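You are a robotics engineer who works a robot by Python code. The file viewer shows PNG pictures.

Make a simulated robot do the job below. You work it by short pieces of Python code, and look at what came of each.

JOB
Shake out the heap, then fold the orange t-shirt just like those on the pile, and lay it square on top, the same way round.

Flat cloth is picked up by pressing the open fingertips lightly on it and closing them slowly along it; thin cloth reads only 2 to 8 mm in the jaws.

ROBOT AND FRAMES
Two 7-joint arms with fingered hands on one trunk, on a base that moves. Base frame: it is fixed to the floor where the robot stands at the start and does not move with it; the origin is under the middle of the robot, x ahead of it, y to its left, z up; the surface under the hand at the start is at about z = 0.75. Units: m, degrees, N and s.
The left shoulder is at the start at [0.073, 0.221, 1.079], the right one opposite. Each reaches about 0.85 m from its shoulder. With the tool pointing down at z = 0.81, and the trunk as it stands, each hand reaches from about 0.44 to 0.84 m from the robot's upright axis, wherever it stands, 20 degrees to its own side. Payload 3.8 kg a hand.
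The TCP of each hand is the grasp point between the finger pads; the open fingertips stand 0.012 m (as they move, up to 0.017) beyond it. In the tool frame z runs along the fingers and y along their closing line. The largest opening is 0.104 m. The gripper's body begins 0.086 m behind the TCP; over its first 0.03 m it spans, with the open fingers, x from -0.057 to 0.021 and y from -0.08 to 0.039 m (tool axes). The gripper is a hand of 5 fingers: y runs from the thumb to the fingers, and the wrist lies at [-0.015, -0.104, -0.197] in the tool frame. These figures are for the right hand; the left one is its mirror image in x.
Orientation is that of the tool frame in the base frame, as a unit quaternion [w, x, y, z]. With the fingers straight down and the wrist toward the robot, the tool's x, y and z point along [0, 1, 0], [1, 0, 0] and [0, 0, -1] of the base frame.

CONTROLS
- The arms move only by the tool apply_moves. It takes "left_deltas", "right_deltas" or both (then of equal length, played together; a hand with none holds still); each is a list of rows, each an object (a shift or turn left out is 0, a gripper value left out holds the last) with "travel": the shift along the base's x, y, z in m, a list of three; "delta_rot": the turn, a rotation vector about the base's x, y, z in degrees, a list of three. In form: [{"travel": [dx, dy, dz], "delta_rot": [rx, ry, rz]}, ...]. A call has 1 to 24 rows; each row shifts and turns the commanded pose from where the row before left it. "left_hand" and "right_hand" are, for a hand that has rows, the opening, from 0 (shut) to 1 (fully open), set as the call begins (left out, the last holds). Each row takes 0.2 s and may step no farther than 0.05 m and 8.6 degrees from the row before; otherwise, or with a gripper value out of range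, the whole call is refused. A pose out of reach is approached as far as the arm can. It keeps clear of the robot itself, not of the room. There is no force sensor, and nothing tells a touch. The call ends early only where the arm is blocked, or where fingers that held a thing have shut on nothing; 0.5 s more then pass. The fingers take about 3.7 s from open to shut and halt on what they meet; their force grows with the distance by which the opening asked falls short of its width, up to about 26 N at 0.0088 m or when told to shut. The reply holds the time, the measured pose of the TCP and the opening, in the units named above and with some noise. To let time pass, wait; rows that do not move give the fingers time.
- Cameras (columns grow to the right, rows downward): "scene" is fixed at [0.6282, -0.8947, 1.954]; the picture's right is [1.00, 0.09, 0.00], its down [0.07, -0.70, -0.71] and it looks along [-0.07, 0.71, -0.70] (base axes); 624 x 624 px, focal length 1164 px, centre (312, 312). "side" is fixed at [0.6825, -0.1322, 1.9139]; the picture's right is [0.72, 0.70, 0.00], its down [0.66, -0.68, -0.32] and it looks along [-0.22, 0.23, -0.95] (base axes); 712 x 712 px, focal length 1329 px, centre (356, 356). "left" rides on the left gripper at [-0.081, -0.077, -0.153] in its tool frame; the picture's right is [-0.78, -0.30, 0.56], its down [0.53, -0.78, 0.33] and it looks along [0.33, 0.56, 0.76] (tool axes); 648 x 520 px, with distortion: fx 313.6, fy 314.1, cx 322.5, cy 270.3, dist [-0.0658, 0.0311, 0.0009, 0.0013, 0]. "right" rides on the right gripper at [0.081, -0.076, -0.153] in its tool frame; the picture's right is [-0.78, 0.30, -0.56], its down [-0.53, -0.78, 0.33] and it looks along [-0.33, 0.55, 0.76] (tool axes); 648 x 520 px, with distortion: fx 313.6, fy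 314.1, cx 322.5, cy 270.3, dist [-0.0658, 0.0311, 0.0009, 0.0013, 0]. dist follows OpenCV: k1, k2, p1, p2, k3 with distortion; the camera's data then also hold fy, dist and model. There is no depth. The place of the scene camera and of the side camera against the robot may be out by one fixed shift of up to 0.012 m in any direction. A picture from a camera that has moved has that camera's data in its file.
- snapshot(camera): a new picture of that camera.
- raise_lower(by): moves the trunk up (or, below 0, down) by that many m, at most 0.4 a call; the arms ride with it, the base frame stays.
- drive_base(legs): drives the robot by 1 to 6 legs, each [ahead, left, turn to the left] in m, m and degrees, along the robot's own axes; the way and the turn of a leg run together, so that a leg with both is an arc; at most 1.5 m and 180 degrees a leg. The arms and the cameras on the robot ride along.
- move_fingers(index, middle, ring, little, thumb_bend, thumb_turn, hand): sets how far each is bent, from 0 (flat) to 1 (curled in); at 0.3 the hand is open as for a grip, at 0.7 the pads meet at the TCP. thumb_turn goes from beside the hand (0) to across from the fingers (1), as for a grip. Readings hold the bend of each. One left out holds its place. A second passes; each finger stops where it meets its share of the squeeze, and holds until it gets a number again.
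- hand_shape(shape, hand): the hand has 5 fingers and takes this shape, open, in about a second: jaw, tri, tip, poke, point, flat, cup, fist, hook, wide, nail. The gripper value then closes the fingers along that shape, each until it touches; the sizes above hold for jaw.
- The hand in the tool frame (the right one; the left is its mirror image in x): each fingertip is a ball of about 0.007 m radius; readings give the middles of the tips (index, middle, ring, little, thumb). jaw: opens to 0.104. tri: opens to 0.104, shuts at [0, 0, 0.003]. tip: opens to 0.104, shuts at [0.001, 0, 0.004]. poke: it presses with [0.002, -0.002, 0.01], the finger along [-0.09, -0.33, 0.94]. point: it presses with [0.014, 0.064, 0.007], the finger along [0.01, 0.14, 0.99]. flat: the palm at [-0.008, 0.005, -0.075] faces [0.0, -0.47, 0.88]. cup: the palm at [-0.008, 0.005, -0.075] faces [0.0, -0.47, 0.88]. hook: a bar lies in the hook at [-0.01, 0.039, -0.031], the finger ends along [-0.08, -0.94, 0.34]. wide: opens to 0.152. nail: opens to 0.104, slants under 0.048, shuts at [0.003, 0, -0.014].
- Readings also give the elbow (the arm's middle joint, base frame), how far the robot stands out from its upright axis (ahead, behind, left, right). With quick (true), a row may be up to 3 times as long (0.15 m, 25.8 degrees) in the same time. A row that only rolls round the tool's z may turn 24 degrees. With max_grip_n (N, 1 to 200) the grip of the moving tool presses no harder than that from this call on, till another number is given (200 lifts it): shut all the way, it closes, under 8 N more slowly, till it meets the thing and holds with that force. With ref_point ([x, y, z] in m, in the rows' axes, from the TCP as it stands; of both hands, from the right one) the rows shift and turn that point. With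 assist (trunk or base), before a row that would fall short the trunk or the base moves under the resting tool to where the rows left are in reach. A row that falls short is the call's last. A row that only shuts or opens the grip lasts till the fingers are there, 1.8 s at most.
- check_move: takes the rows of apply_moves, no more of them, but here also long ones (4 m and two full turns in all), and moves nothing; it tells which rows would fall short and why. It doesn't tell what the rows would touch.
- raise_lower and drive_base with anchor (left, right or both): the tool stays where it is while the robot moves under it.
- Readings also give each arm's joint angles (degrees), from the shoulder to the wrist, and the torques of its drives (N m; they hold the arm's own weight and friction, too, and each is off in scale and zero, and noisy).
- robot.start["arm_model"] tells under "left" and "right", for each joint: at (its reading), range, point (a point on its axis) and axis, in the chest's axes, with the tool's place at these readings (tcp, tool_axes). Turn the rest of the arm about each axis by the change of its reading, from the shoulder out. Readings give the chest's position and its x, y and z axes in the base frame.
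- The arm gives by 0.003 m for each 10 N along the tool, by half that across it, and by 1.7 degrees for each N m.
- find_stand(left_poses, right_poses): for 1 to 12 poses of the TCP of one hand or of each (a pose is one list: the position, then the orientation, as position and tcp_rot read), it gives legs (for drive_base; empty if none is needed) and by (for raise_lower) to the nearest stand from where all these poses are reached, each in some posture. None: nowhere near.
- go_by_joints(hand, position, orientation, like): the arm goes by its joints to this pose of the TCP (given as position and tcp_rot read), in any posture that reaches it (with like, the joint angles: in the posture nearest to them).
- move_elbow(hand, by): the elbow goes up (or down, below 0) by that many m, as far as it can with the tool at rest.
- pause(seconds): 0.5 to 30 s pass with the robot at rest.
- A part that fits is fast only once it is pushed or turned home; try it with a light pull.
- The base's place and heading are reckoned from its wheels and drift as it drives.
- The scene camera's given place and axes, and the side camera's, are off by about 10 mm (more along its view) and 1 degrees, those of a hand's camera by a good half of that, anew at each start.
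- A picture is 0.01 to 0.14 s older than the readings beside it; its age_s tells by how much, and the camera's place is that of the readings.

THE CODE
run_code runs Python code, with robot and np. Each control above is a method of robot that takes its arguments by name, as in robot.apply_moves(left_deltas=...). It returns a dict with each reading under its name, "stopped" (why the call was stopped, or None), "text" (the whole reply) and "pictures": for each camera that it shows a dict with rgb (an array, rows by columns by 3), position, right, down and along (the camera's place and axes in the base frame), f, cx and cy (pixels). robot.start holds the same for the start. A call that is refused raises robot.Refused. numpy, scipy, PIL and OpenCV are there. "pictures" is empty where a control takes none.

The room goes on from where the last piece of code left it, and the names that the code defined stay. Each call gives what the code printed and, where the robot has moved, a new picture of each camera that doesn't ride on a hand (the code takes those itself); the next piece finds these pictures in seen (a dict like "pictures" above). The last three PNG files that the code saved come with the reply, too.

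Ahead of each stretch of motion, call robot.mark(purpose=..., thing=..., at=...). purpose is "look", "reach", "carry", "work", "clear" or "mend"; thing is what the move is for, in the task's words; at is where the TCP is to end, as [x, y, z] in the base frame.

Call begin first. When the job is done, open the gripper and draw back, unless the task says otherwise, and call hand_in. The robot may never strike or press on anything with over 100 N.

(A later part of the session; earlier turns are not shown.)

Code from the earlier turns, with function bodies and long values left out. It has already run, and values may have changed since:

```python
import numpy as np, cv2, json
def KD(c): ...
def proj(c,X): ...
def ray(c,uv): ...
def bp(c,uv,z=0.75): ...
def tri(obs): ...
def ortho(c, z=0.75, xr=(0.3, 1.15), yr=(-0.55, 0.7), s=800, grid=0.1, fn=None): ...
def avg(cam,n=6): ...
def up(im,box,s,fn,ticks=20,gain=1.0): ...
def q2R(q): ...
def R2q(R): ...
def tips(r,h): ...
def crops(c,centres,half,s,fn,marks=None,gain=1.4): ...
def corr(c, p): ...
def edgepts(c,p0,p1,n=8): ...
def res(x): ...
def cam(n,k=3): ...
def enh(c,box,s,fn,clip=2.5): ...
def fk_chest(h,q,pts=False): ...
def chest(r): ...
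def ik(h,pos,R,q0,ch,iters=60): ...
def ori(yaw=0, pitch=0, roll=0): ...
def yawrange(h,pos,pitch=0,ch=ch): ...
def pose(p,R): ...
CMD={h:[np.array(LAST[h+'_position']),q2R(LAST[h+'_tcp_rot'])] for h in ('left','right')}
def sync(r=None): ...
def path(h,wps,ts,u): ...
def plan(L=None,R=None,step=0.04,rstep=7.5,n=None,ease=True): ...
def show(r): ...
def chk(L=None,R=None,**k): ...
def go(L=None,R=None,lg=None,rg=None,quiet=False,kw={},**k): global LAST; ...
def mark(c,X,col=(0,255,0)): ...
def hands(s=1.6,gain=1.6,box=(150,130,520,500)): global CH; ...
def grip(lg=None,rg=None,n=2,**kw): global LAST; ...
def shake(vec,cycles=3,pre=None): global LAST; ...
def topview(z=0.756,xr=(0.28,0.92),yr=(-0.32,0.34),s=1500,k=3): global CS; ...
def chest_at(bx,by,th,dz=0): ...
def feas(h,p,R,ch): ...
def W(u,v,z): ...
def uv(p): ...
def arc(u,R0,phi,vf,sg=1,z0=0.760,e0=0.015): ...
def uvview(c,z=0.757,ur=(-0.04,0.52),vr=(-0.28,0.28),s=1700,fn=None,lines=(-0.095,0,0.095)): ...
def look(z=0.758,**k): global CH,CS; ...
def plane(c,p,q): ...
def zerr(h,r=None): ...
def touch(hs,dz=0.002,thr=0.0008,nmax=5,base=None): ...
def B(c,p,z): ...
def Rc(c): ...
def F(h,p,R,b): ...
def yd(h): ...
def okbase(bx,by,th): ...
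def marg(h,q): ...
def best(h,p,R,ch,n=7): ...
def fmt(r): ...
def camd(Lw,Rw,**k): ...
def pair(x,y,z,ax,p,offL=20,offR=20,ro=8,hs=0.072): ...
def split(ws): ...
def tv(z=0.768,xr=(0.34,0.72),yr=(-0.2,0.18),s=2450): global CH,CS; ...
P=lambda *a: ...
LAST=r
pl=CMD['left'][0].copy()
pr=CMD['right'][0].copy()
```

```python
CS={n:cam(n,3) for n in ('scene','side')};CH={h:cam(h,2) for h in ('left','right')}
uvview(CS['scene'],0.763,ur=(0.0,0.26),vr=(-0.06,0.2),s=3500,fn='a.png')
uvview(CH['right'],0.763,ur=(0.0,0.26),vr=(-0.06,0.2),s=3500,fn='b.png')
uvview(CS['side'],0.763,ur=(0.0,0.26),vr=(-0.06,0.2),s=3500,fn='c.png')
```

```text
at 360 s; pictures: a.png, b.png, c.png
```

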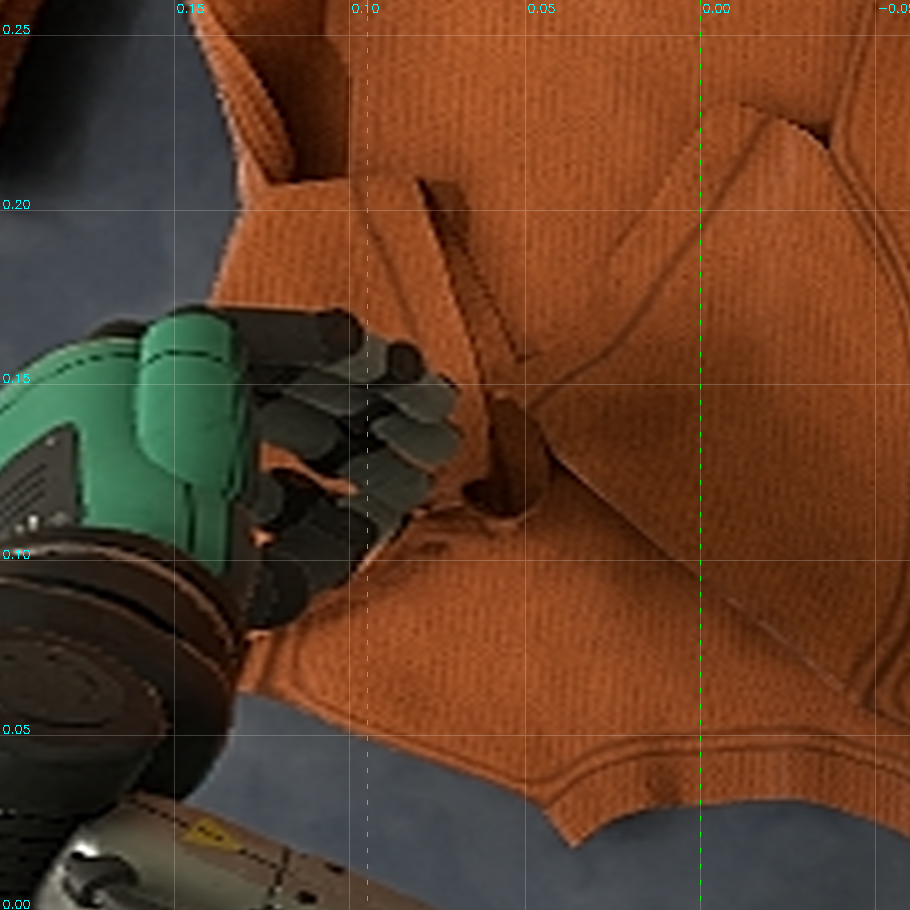

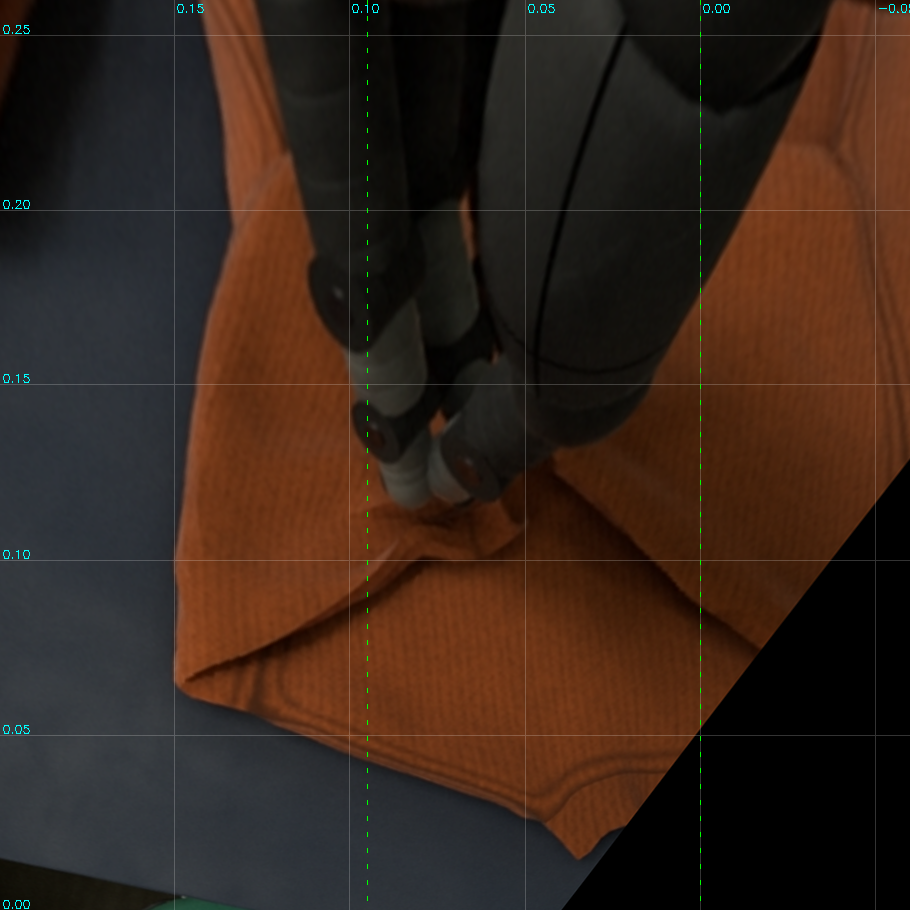

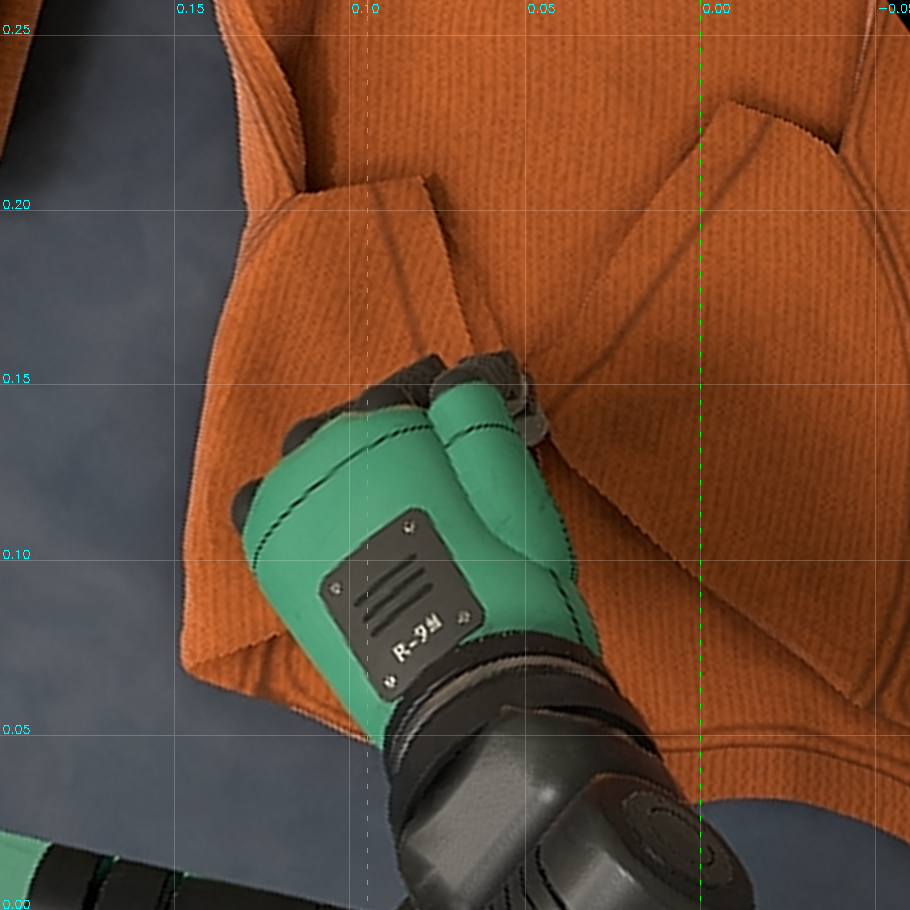

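```python
CH={h:cam(h,4) for h in ('left','right')};CS={n:cam(n,5) for n in ('scene','side')}
up(CH['right']['rgb'],(250,270,380,400),7,'a.png',gain=2.0)
up(CS['scene']['rgb'],(240,370,380,470),7,'b.png',gain=1.4)
T=tips(LAST,'right');print(proj(CS['scene'],np.array(T)),proj(CH['right'],np.array(T)))
Tp=proj(CH['left'],np.array(T));print(Tp)
```

```text
[[279.95735914 407.34156784]
 [287.18789278 416.67600452]
 [296.59489773 421.88305722]
 [305.693364   422.10272948]
 [283.34465927 410.97290111]] [[311.18107634 321.17505807]
 [335.71415335 342.8426011 ]
 [359.7644464  352.07938052]
 [393.08408285 358.85843362]
 [325.00378809 331.52376052]]
[[11055.39980573 -8761.96559517]
 [ 4993.19526815 -4069.04459356]
 [ 2854.96104259 -2269.80919256]
 [ 2249.29908978 -1910.6324525 ]
 [ 7891.35629687 -6469.5819899 ]]
at 360 s; pictures: a.png, b.png
```

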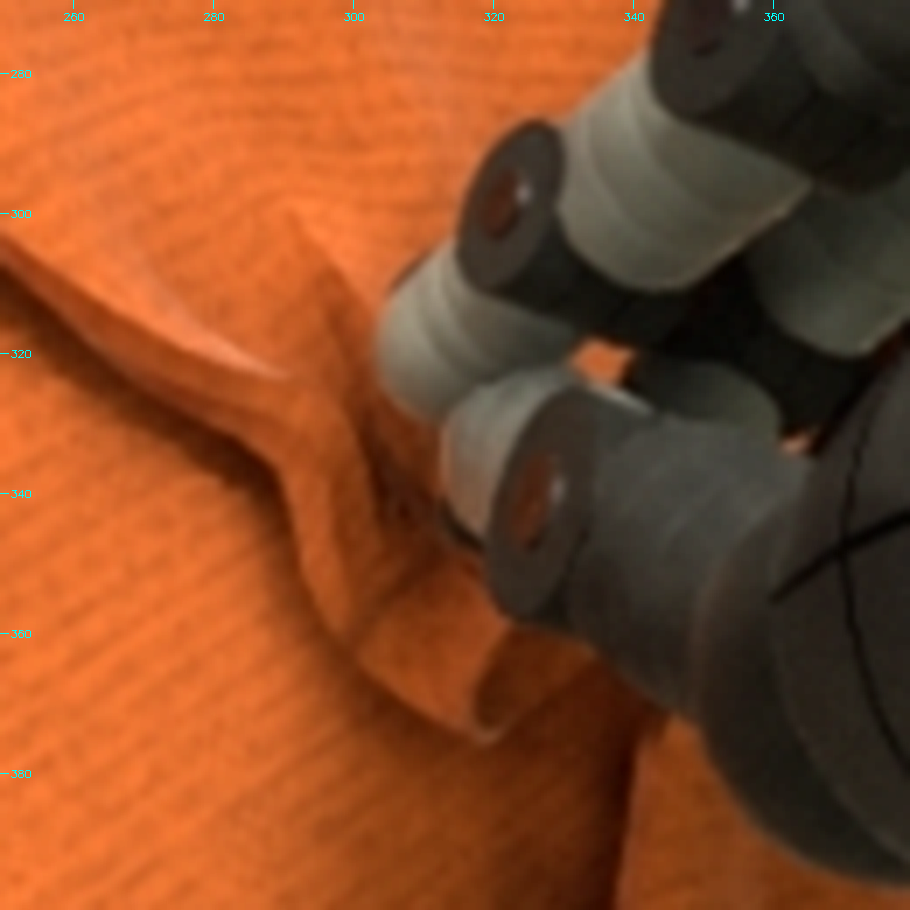

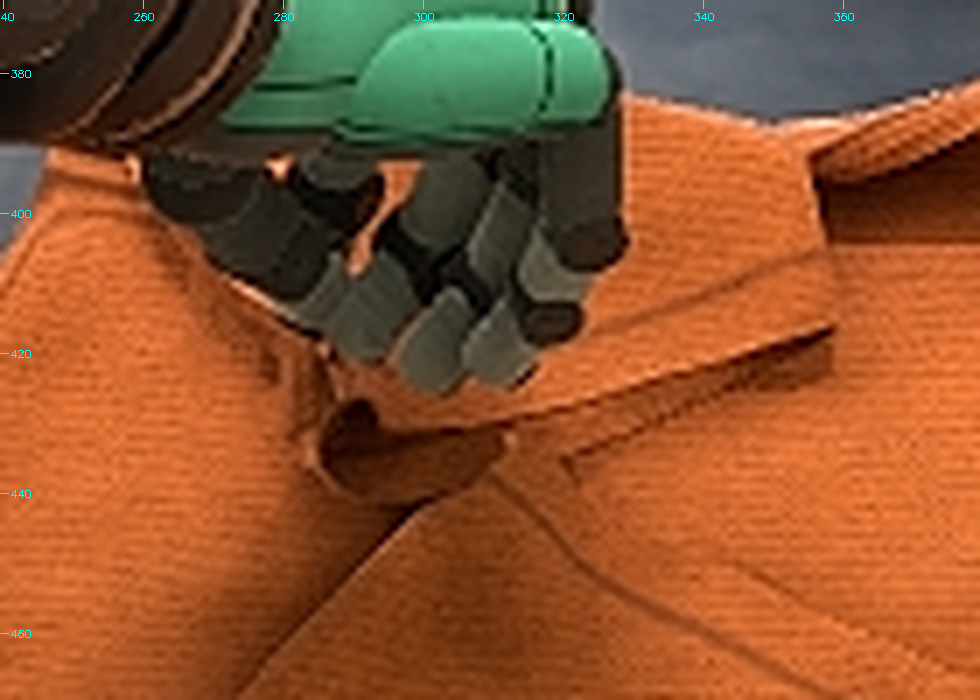

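```python
for a,b in [((319,375),(285,433)),((323,358),(291,426.5)),((290,323),(277,415))]:
    try: print(tri([CH['right'],CS['scene']],[a,b]))
    except Exception as e: print(e);break
```

```text
(obs)
tri() takes 1 positional argument but 2 were given
at 360 s; pictures: none, as the robot has not moved
```

```python
for a,b in [((319,375),(285,433)),((319,375),(290,440)),((323,358),(291,426.5)),((290,323),(277,415)),((290,323),(280,422))]:
    X,e=tri([(CH['right'],a),(CS['scene'],b)]);print(uv(X),X[2].round(4),e)
```

```text
(0.1098, 0.0518) 0.7681 [0.0025, 0.0025]
(0.1161, 0.049) 0.7571 [0.0022, 0.0022]
(0.1172, 0.0602) 0.7695 [0.0033, 0.0033]
(0.1028, 0.0863) 0.7663 [0.0008, 0.0008]
(0.1077, 0.0851) 0.7548 [0.0025, 0.0025]
at 360 s; pictures: none, as the robot has not moved
```

```python
robot.mark(purpose='mend',thing='orange t-shirt (left sleeve, missed pinch)',at=W(0.105,0.074,0.7645).tolist())
Ro=ori(40,2,0);d=Ro[:,1].copy();d[2]=0;d/=np.linalg.norm(d)
p0=W(0.107,0.076,0.7652)-0.006*d
r=chk(R=[(p0+[0,0,0.012],Ro),(p0,Ro)])
if 'every row is in reach' in r['text']:
    go(R=[(p0+[0,0,0.02],Ro)],rg=0.3,n=3,quiet=True)
    go(R=[(p0,Ro)],n=3)
    T=tips(LAST,'right');print([ (uv(t),round(float(t[2]),4)) for t in T])
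    CH={h:cam(h,2) for h in ('left','right')};CS={n:cam(n,3) for n in ('scene','side')}
    up(CH['right']['rgb'],(220,230,420,430),4.5,'a.png',gain=1.8)
    up(CS['scene']['rgb'],(230,360,380,470),6,'b.png',gain=1.4)
```

```text
2 rows: every row is in reach
right fingertips at the last pose, as now bent (base frame): [[0.471, 0.058, 0.76], [0.48, 0.041, 0.761], [0.493, 0.03, 0.765], [0.503, 0.019, 0.777], [0.471, 0.048, 0.763]]
t=362.4 stop=None
 left: [0.8086, 0.1604, 0.7908] err [-1.2  0.5 -1.2] 0.2deg gap 0.0 bend [0.69, 0.7, 0.72, 0.72, 0.7, 1.0] elbow [0.4709, 0.3567, 1.0011]
    q [84.0, 12.4, -60.3, 38.3, 89.9, -68.3, -67.6] tq [16.44, -0.13, 5.34, 3.53, 0.52, 0.34, 0.01]
 right: [0.4745, 0.0497, 0.765] err [ 1.8  1.2 -0.2] 1.5deg gap 0.0302 bend [0.58, 0.58, 0.58, 0.58, 0.59, 1.0] elbow [0.243, -0.303, 0.8561]
    q [20.8, 42.0, -40.4, 142.0, 26.8, -76.3, 20.5] tq [7.2, 1.83, 4.32, 5.08, -0.21, 0.77, -0.1]
[((0.1204, 0.0921), 0.762), ((0.1291, 0.0774), 0.762), ((0.1388, 0.0627), 0.7657), ((0.1477, 0.0509), 0.7778), ((0.0848, 0.0608), 0.7616)]
at 362 s; pictures: scene, side, a.png, b.png
```

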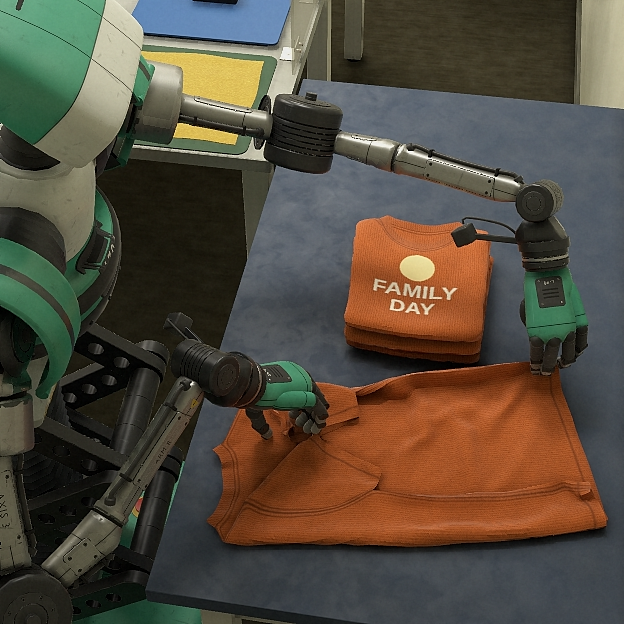

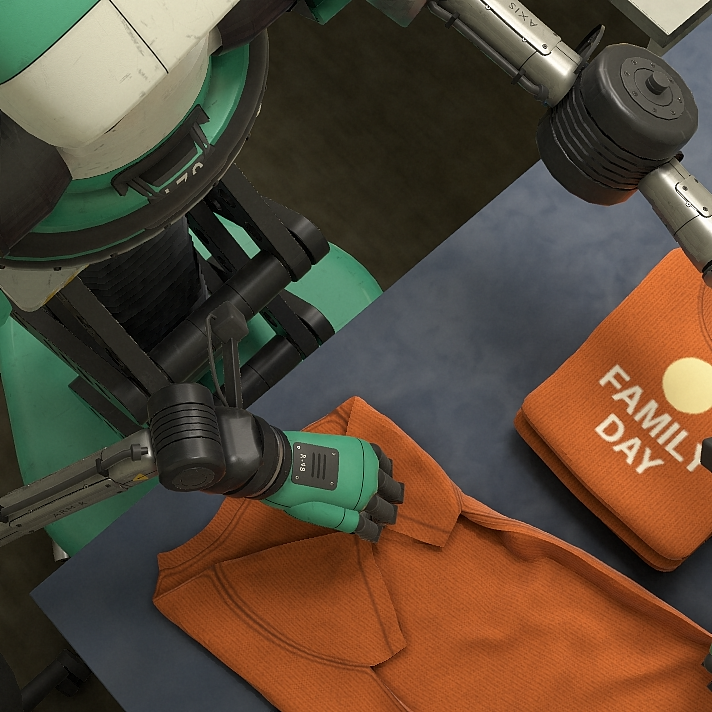

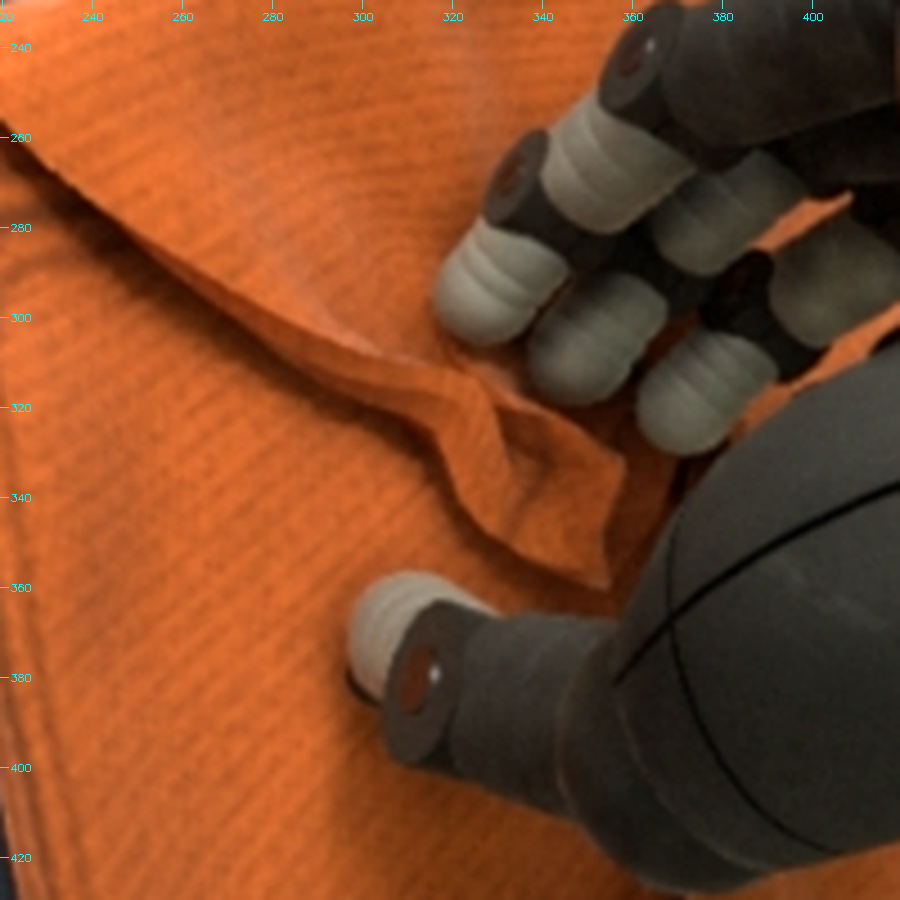

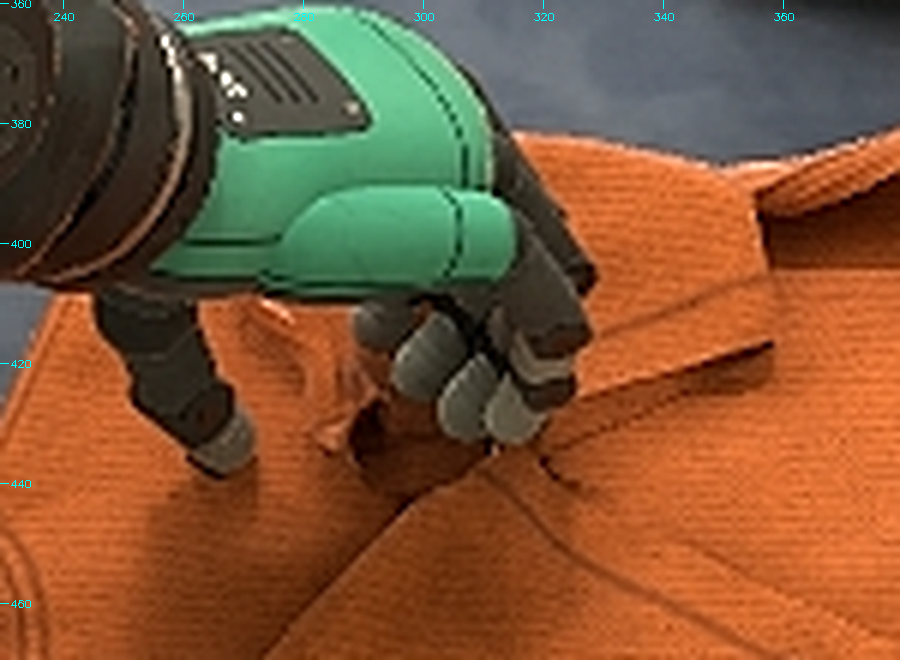

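```python
pr=CMD['right'][0].copy()
go(R=[(pr+0.014*yd('right')-[0,0,0.0008],ori(42,2,0))],rg=0,n=7,ease=False)
grip(None,0,n=1)
robot.mark(purpose='work',thing='orange t-shirt (fold the left side in)',at=W(0.113,-0.045,0.785).tolist())
go(R=[(W(0.112,0.062,0.79),ori(46,-1,0))],n=4)
CH={h:cam(h,2) for h in ('left','right')};CS={n:cam(n,3) for n in ('scene','side')}
up(CH['right']['rgb'],(180,200,440,460),3.5,'a.png',gain=1.8)
up(CS['scene']['rgb'],(210,350,400,490),5,'b.png',gain=1.4)
```

```text
t=364.3 stop=None
 left: [0.8085, 0.1604, 0.7908] err [-1.3  0.5 -1.2] 0.2deg gap 0.0 bend [0.69, 0.7, 0.72, 0.72, 0.7, 1.0] elbow [0.4709, 0.3567, 1.0011]
    q [84.0, 12.4, -60.3, 38.3, 89.8, -68.3, -67.6] tq [16.67, -0.23, 5.29, 3.68, 0.52, 0.31, 0.03]
 right: [0.4845, 0.0587, 0.7651] err [1.1 1.2 0.7] 1.4deg gap 0.0 bend [0.69, 0.71, 0.71, 0.72, 0.7, 1.0] elbow [0.255, -0.294, 0.852]
    q [23.5, 39.9, -41.4, 139.3, 28.6, -76.4, 18.1] tq [7.43, 1.2, 3.42, 4.12, -0.05, 0.62, 0.0]
t=365.0 stop=None
 left: [0.8085, 0.1605, 0.7909] err [-1.3  0.6 -1.1] 0.2deg gap 0.0 bend [0.69, 0.7, 0.72, 0.72, 0.7, 1.0] elbow [0.4709, 0.3567, 1.0011]
    q [84.0, 12.4, -60.3, 38.3, 89.9, -68.3, -67.6] tq [16.57, -0.13, 5.34, 3.58, 0.52, 0.33, 0.02]
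 right: [0.4843, 0.059, 0.7651] err [0.9 1.5 0.7] 1.4deg gap 0.0 bend [0.69, 0.71, 0.71, 0.72, 0.7, 1.0] elbow [0.255, -0.294, 0.852]
    q [23.5, 39.9, -41.4, 139.3, 28.6, -76.3, 18.1] tq [7.66, 1.7, 3.79, 4.19, -0.31, 0.55, -0.1]
t=366.2 stop=None
 left: [0.8087, 0.1604, 0.7908] err [-1.1  0.5 -1.2] 0.2deg gap 0.0 bend [0.69, 0.7, 0.72, 0.72, 0.7, 1.0] elbow [0.4709, 0.3567, 1.0011]
    q [84.0, 12.4, -60.3, 38.3, 89.9, -68.3, -67.6] tq [16.47, -0.35, 5.33, 3.51, 0.52, 0.33, 0.02]
 right: [0.4851, 0.0406, 0.7897] err [ 0.8  1.4 -0.3] 1.8deg gap 0.0 bend [0.69, 0.71, 0.71, 0.72, 0.7, 1.0] elbow [0.272, -0.303, 0.8652]
    q [28.0, 41.9, -37.5, 140.2, 39.5, -81.4, 13.9] tq [9.27, 2.04, 4.29, 3.86, -0.11, 0.72, -0.11]
at 366 s; pictures: scene, side, a.png, b.png
```

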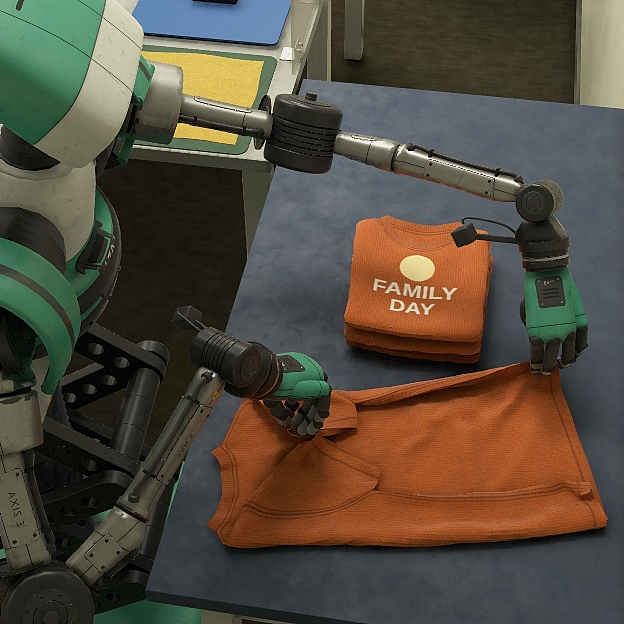

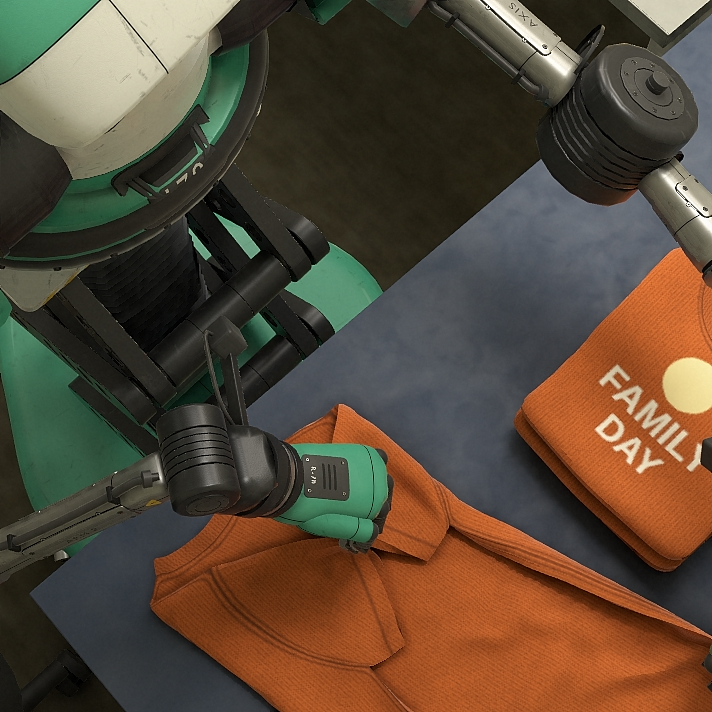

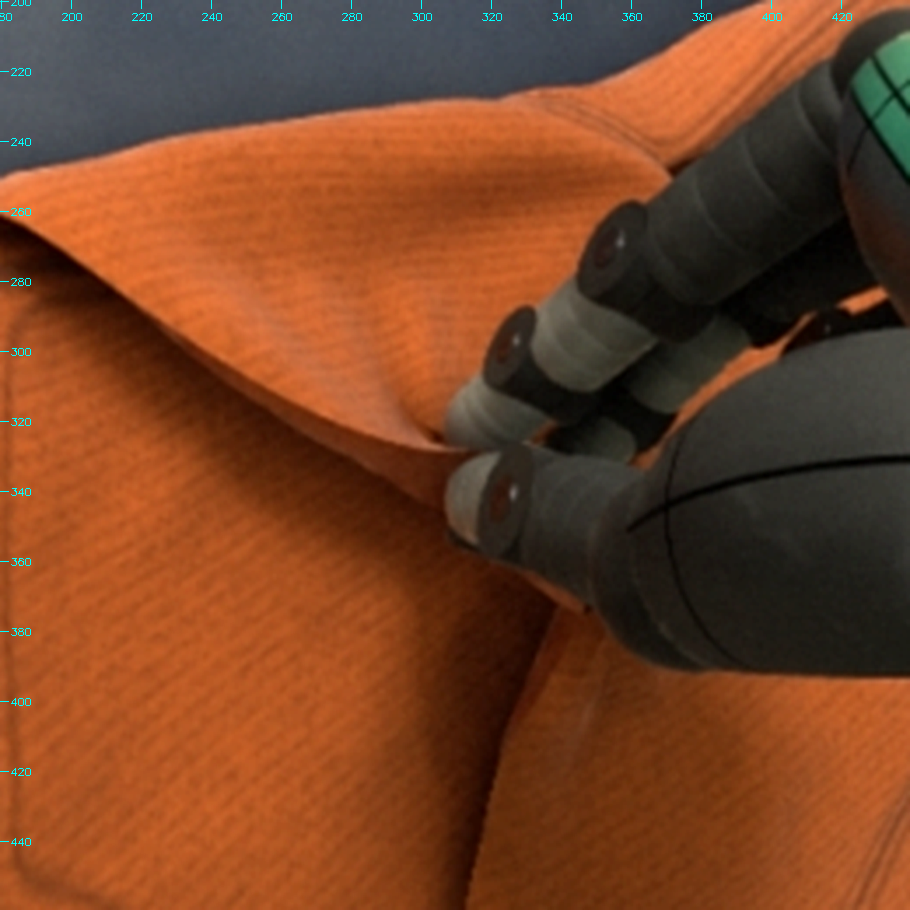

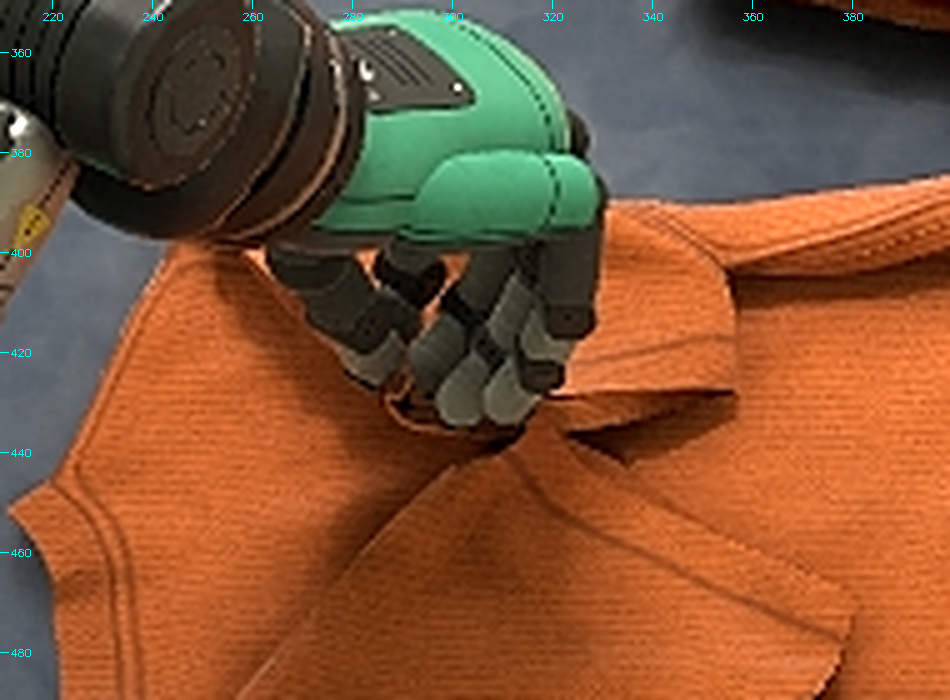

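```python
Lw=[(W(0.452,0.088,0.818),ori(-80,-6,14))];Rw=[(W(0.108,0.056,0.85),ori(50,0,0))]
r=chk(Lw,Rw)
if 'every row is in reach' in r['text']:
    go(Lw,Rw,n=6)
    look()
```

```text
2 rows: every row is in reach
left fingertips at the last pose, as now bent (base frame): [[0.812, 0.112, 0.811], [0.823, 0.114, 0.814], [0.841, 0.12, 0.824], [0.853, 0.119, 0.839], [0.815, 0.124, 0.814]]
right fingertips at the last pose, as now bent (base frame): [[0.481, 0.042, 0.845], [0.493, 0.03, 0.846], [0.505, 0.017, 0.849], [0.518, 0.009, 0.862], [0.479, 0.029, 0.846]]
t=367.7 stop=None
 left: [0.8159, 0.1169, 0.8179] err [-0.6  0.5 -0.1] 0.2deg gap 0.0 bend [0.69, 0.7, 0.72, 0.72, 0.7, 1.0] elbow [0.4751, 0.344, 1.0129]
    q [86.9, 9.9, -65.5, 45.9, 80.2, -64.5, -56.5] tq [16.05, -0.22, 6.25, 3.5, 0.28, 0.57, -0.02]
 right: [0.482, 0.0334, 0.8496] err [ 0.7  0.7 -0.4] 1.7deg gap 0.0 bend [0.69, 0.71, 0.71, 0.72, 0.7, 1.0] elbow [0.298, -0.3039, 0.8779]
    q [34.9, 41.7, -31.6, 143.6, 51.3, -88.7, 13.1] tq [9.59, 2.15, 4.38, 3.4, -0.03, 0.82, -0.1]
at 368 s; pictures: scene, side, a.png, b.png, c.png
```

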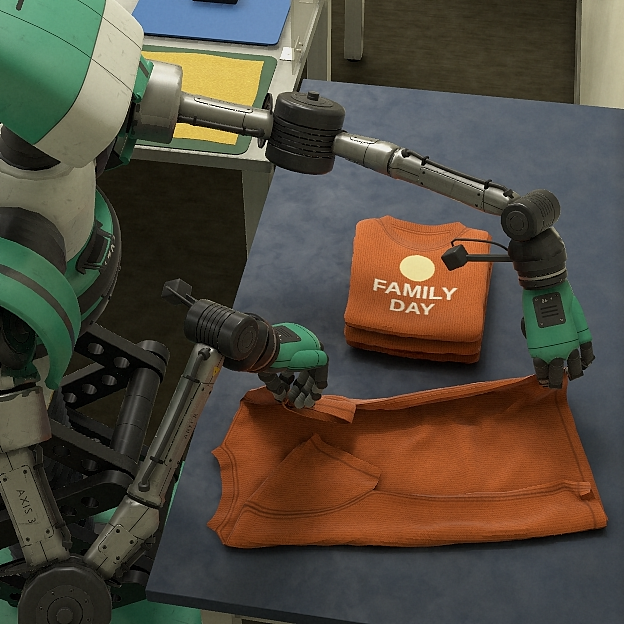

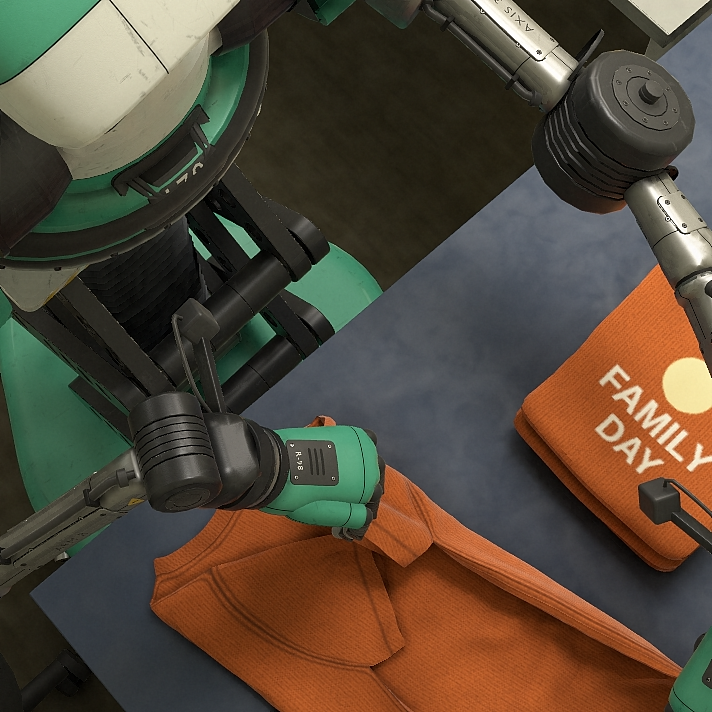

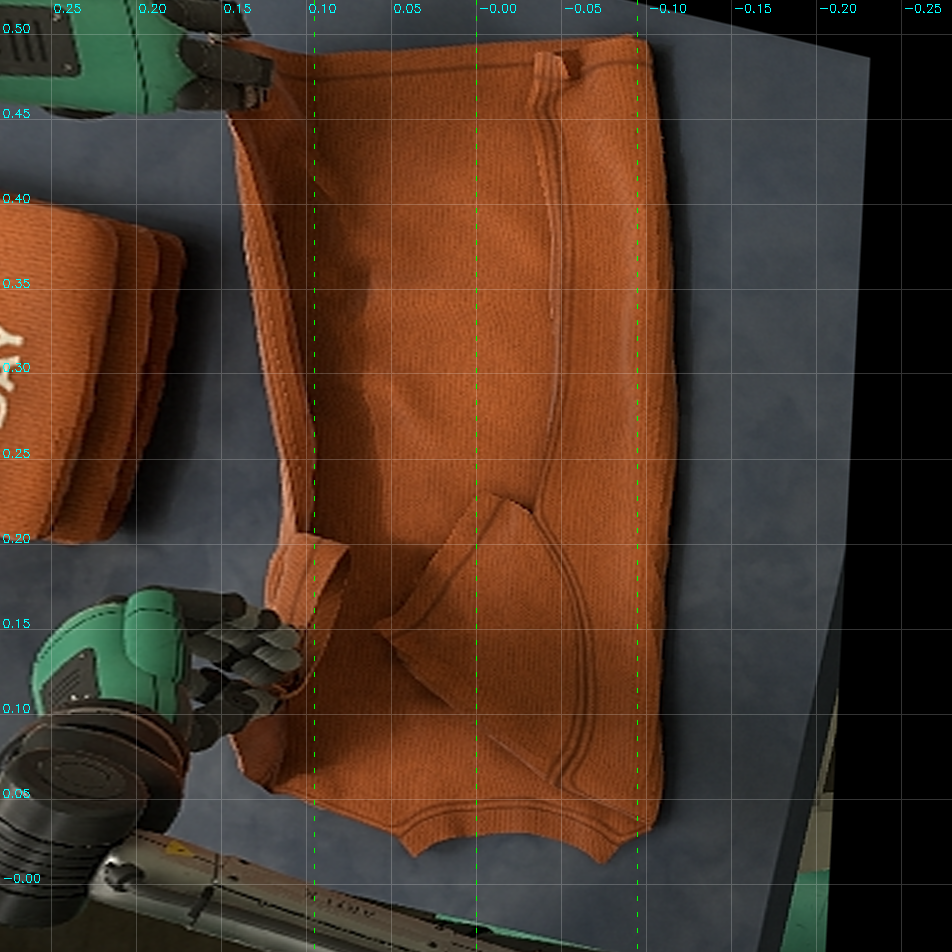

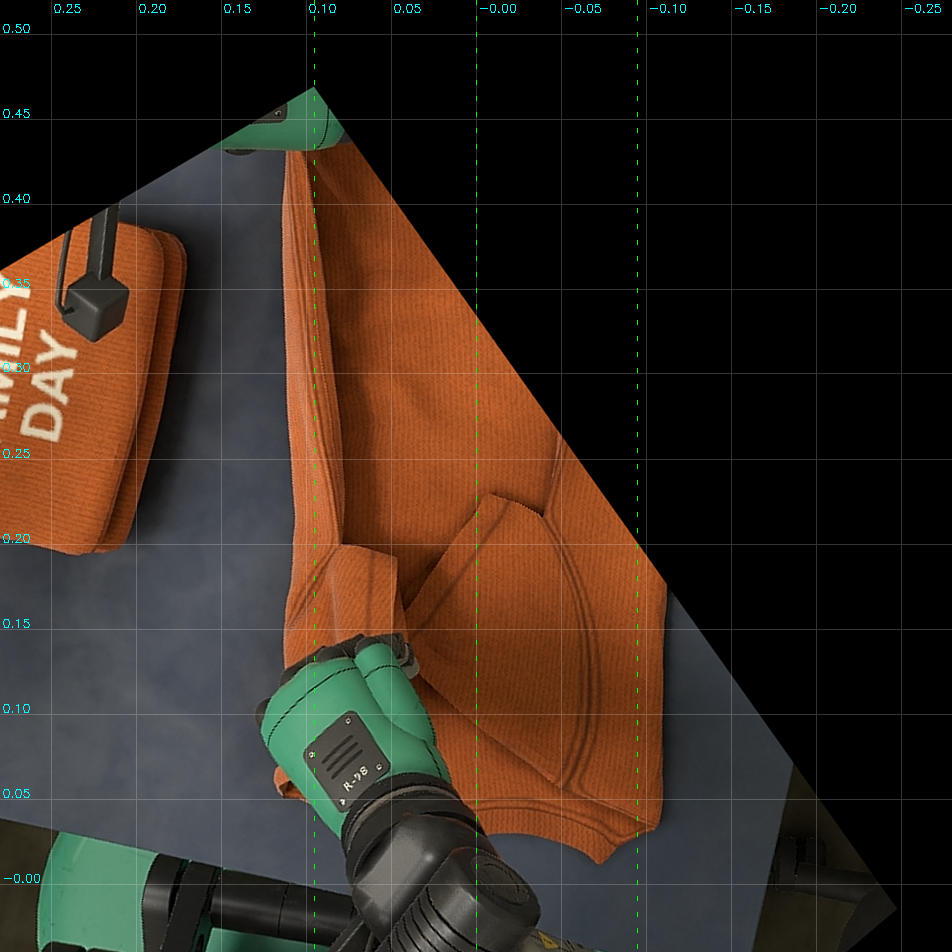

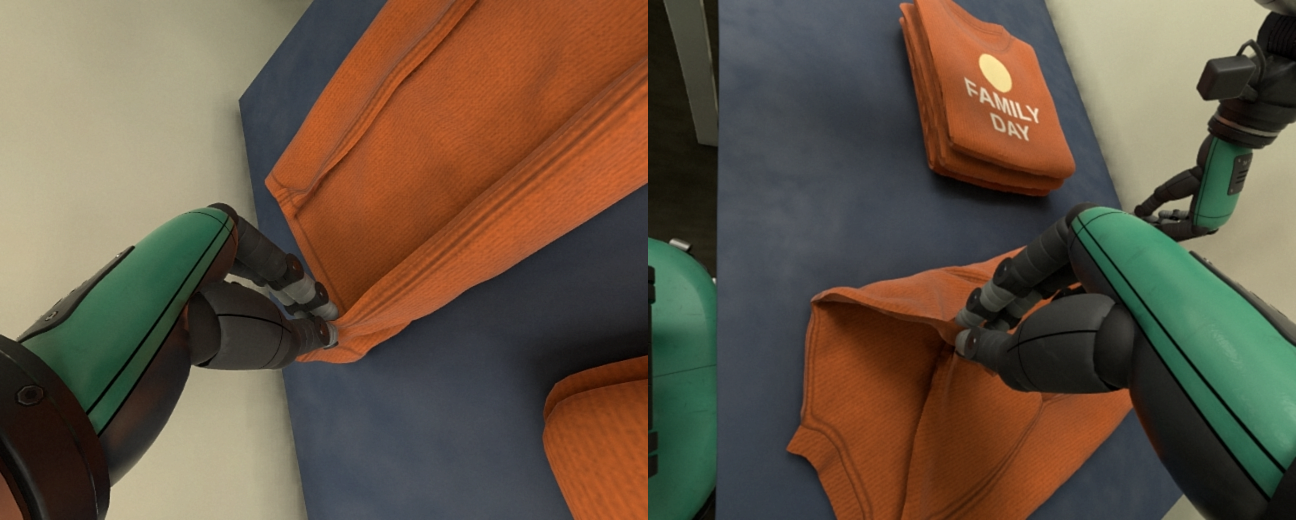

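```python
Lw=[(W(0.453,0.055,0.812),ori(-80,-10,20)),(W(0.454,0.022,0.786),ori(-81,-15,26))]
Rw=[(W(0.108,0.005,0.85),ori(50,0,0)),(W(0.110,-0.045,0.805),ori(52,-3,0))]
r=chk(Lw,Rw)
if 'every row is in reach' in r['text']:
    go(Lw,Rw,n=8)
    look()
```

```text
3 rows: every row is in reach
left fingertips at the last pose, as now bent (base frame): [[0.825, 0.048, 0.777], [0.835, 0.049, 0.783], [0.852, 0.052, 0.797], [0.861, 0.047, 0.813], [0.828, 0.059, 0.784]]
right fingertips at the last pose, as now bent (base frame): [[0.498, -0.058, 0.799], [0.51, -0.07, 0.8], [0.522, -0.082, 0.804], [0.536, -0.089, 0.816], [0.496, -0.071, 0.801]]
t=370.1 stop=None
 left: [0.8276, 0.0512, 0.7859] err [-0.8 -0.2 -0.1] 0.3deg gap 0.0 bend [0.69, 0.7, 0.72, 0.72, 0.7, 1.0] elbow [0.473, 0.2749, 1.0129]
    q [87.6, -3.2, -73.1, 36.9, 67.8, -56.0, -54.6] tq [16.34, -1.11, 5.25, 3.1, -0.08, 0.65, 0.05]
 right: [0.5002, -0.0658, 0.8044] err [ 1.7  1.  -0.6] 1.8deg gap 0.0 bend [0.69, 0.71, 0.71, 0.72, 0.7, 1.0] elbow [0.225, -0.365, 0.921]
    q [15.3, 57.8, -12.2, 138.0, 65.0, -74.4, -6.0] tq [8.45, 5.47, 5.3, 3.26, 0.0, 0.68, 0.0]
at 371 s; pictures: scene, side, a.png, b.png, c.png
```

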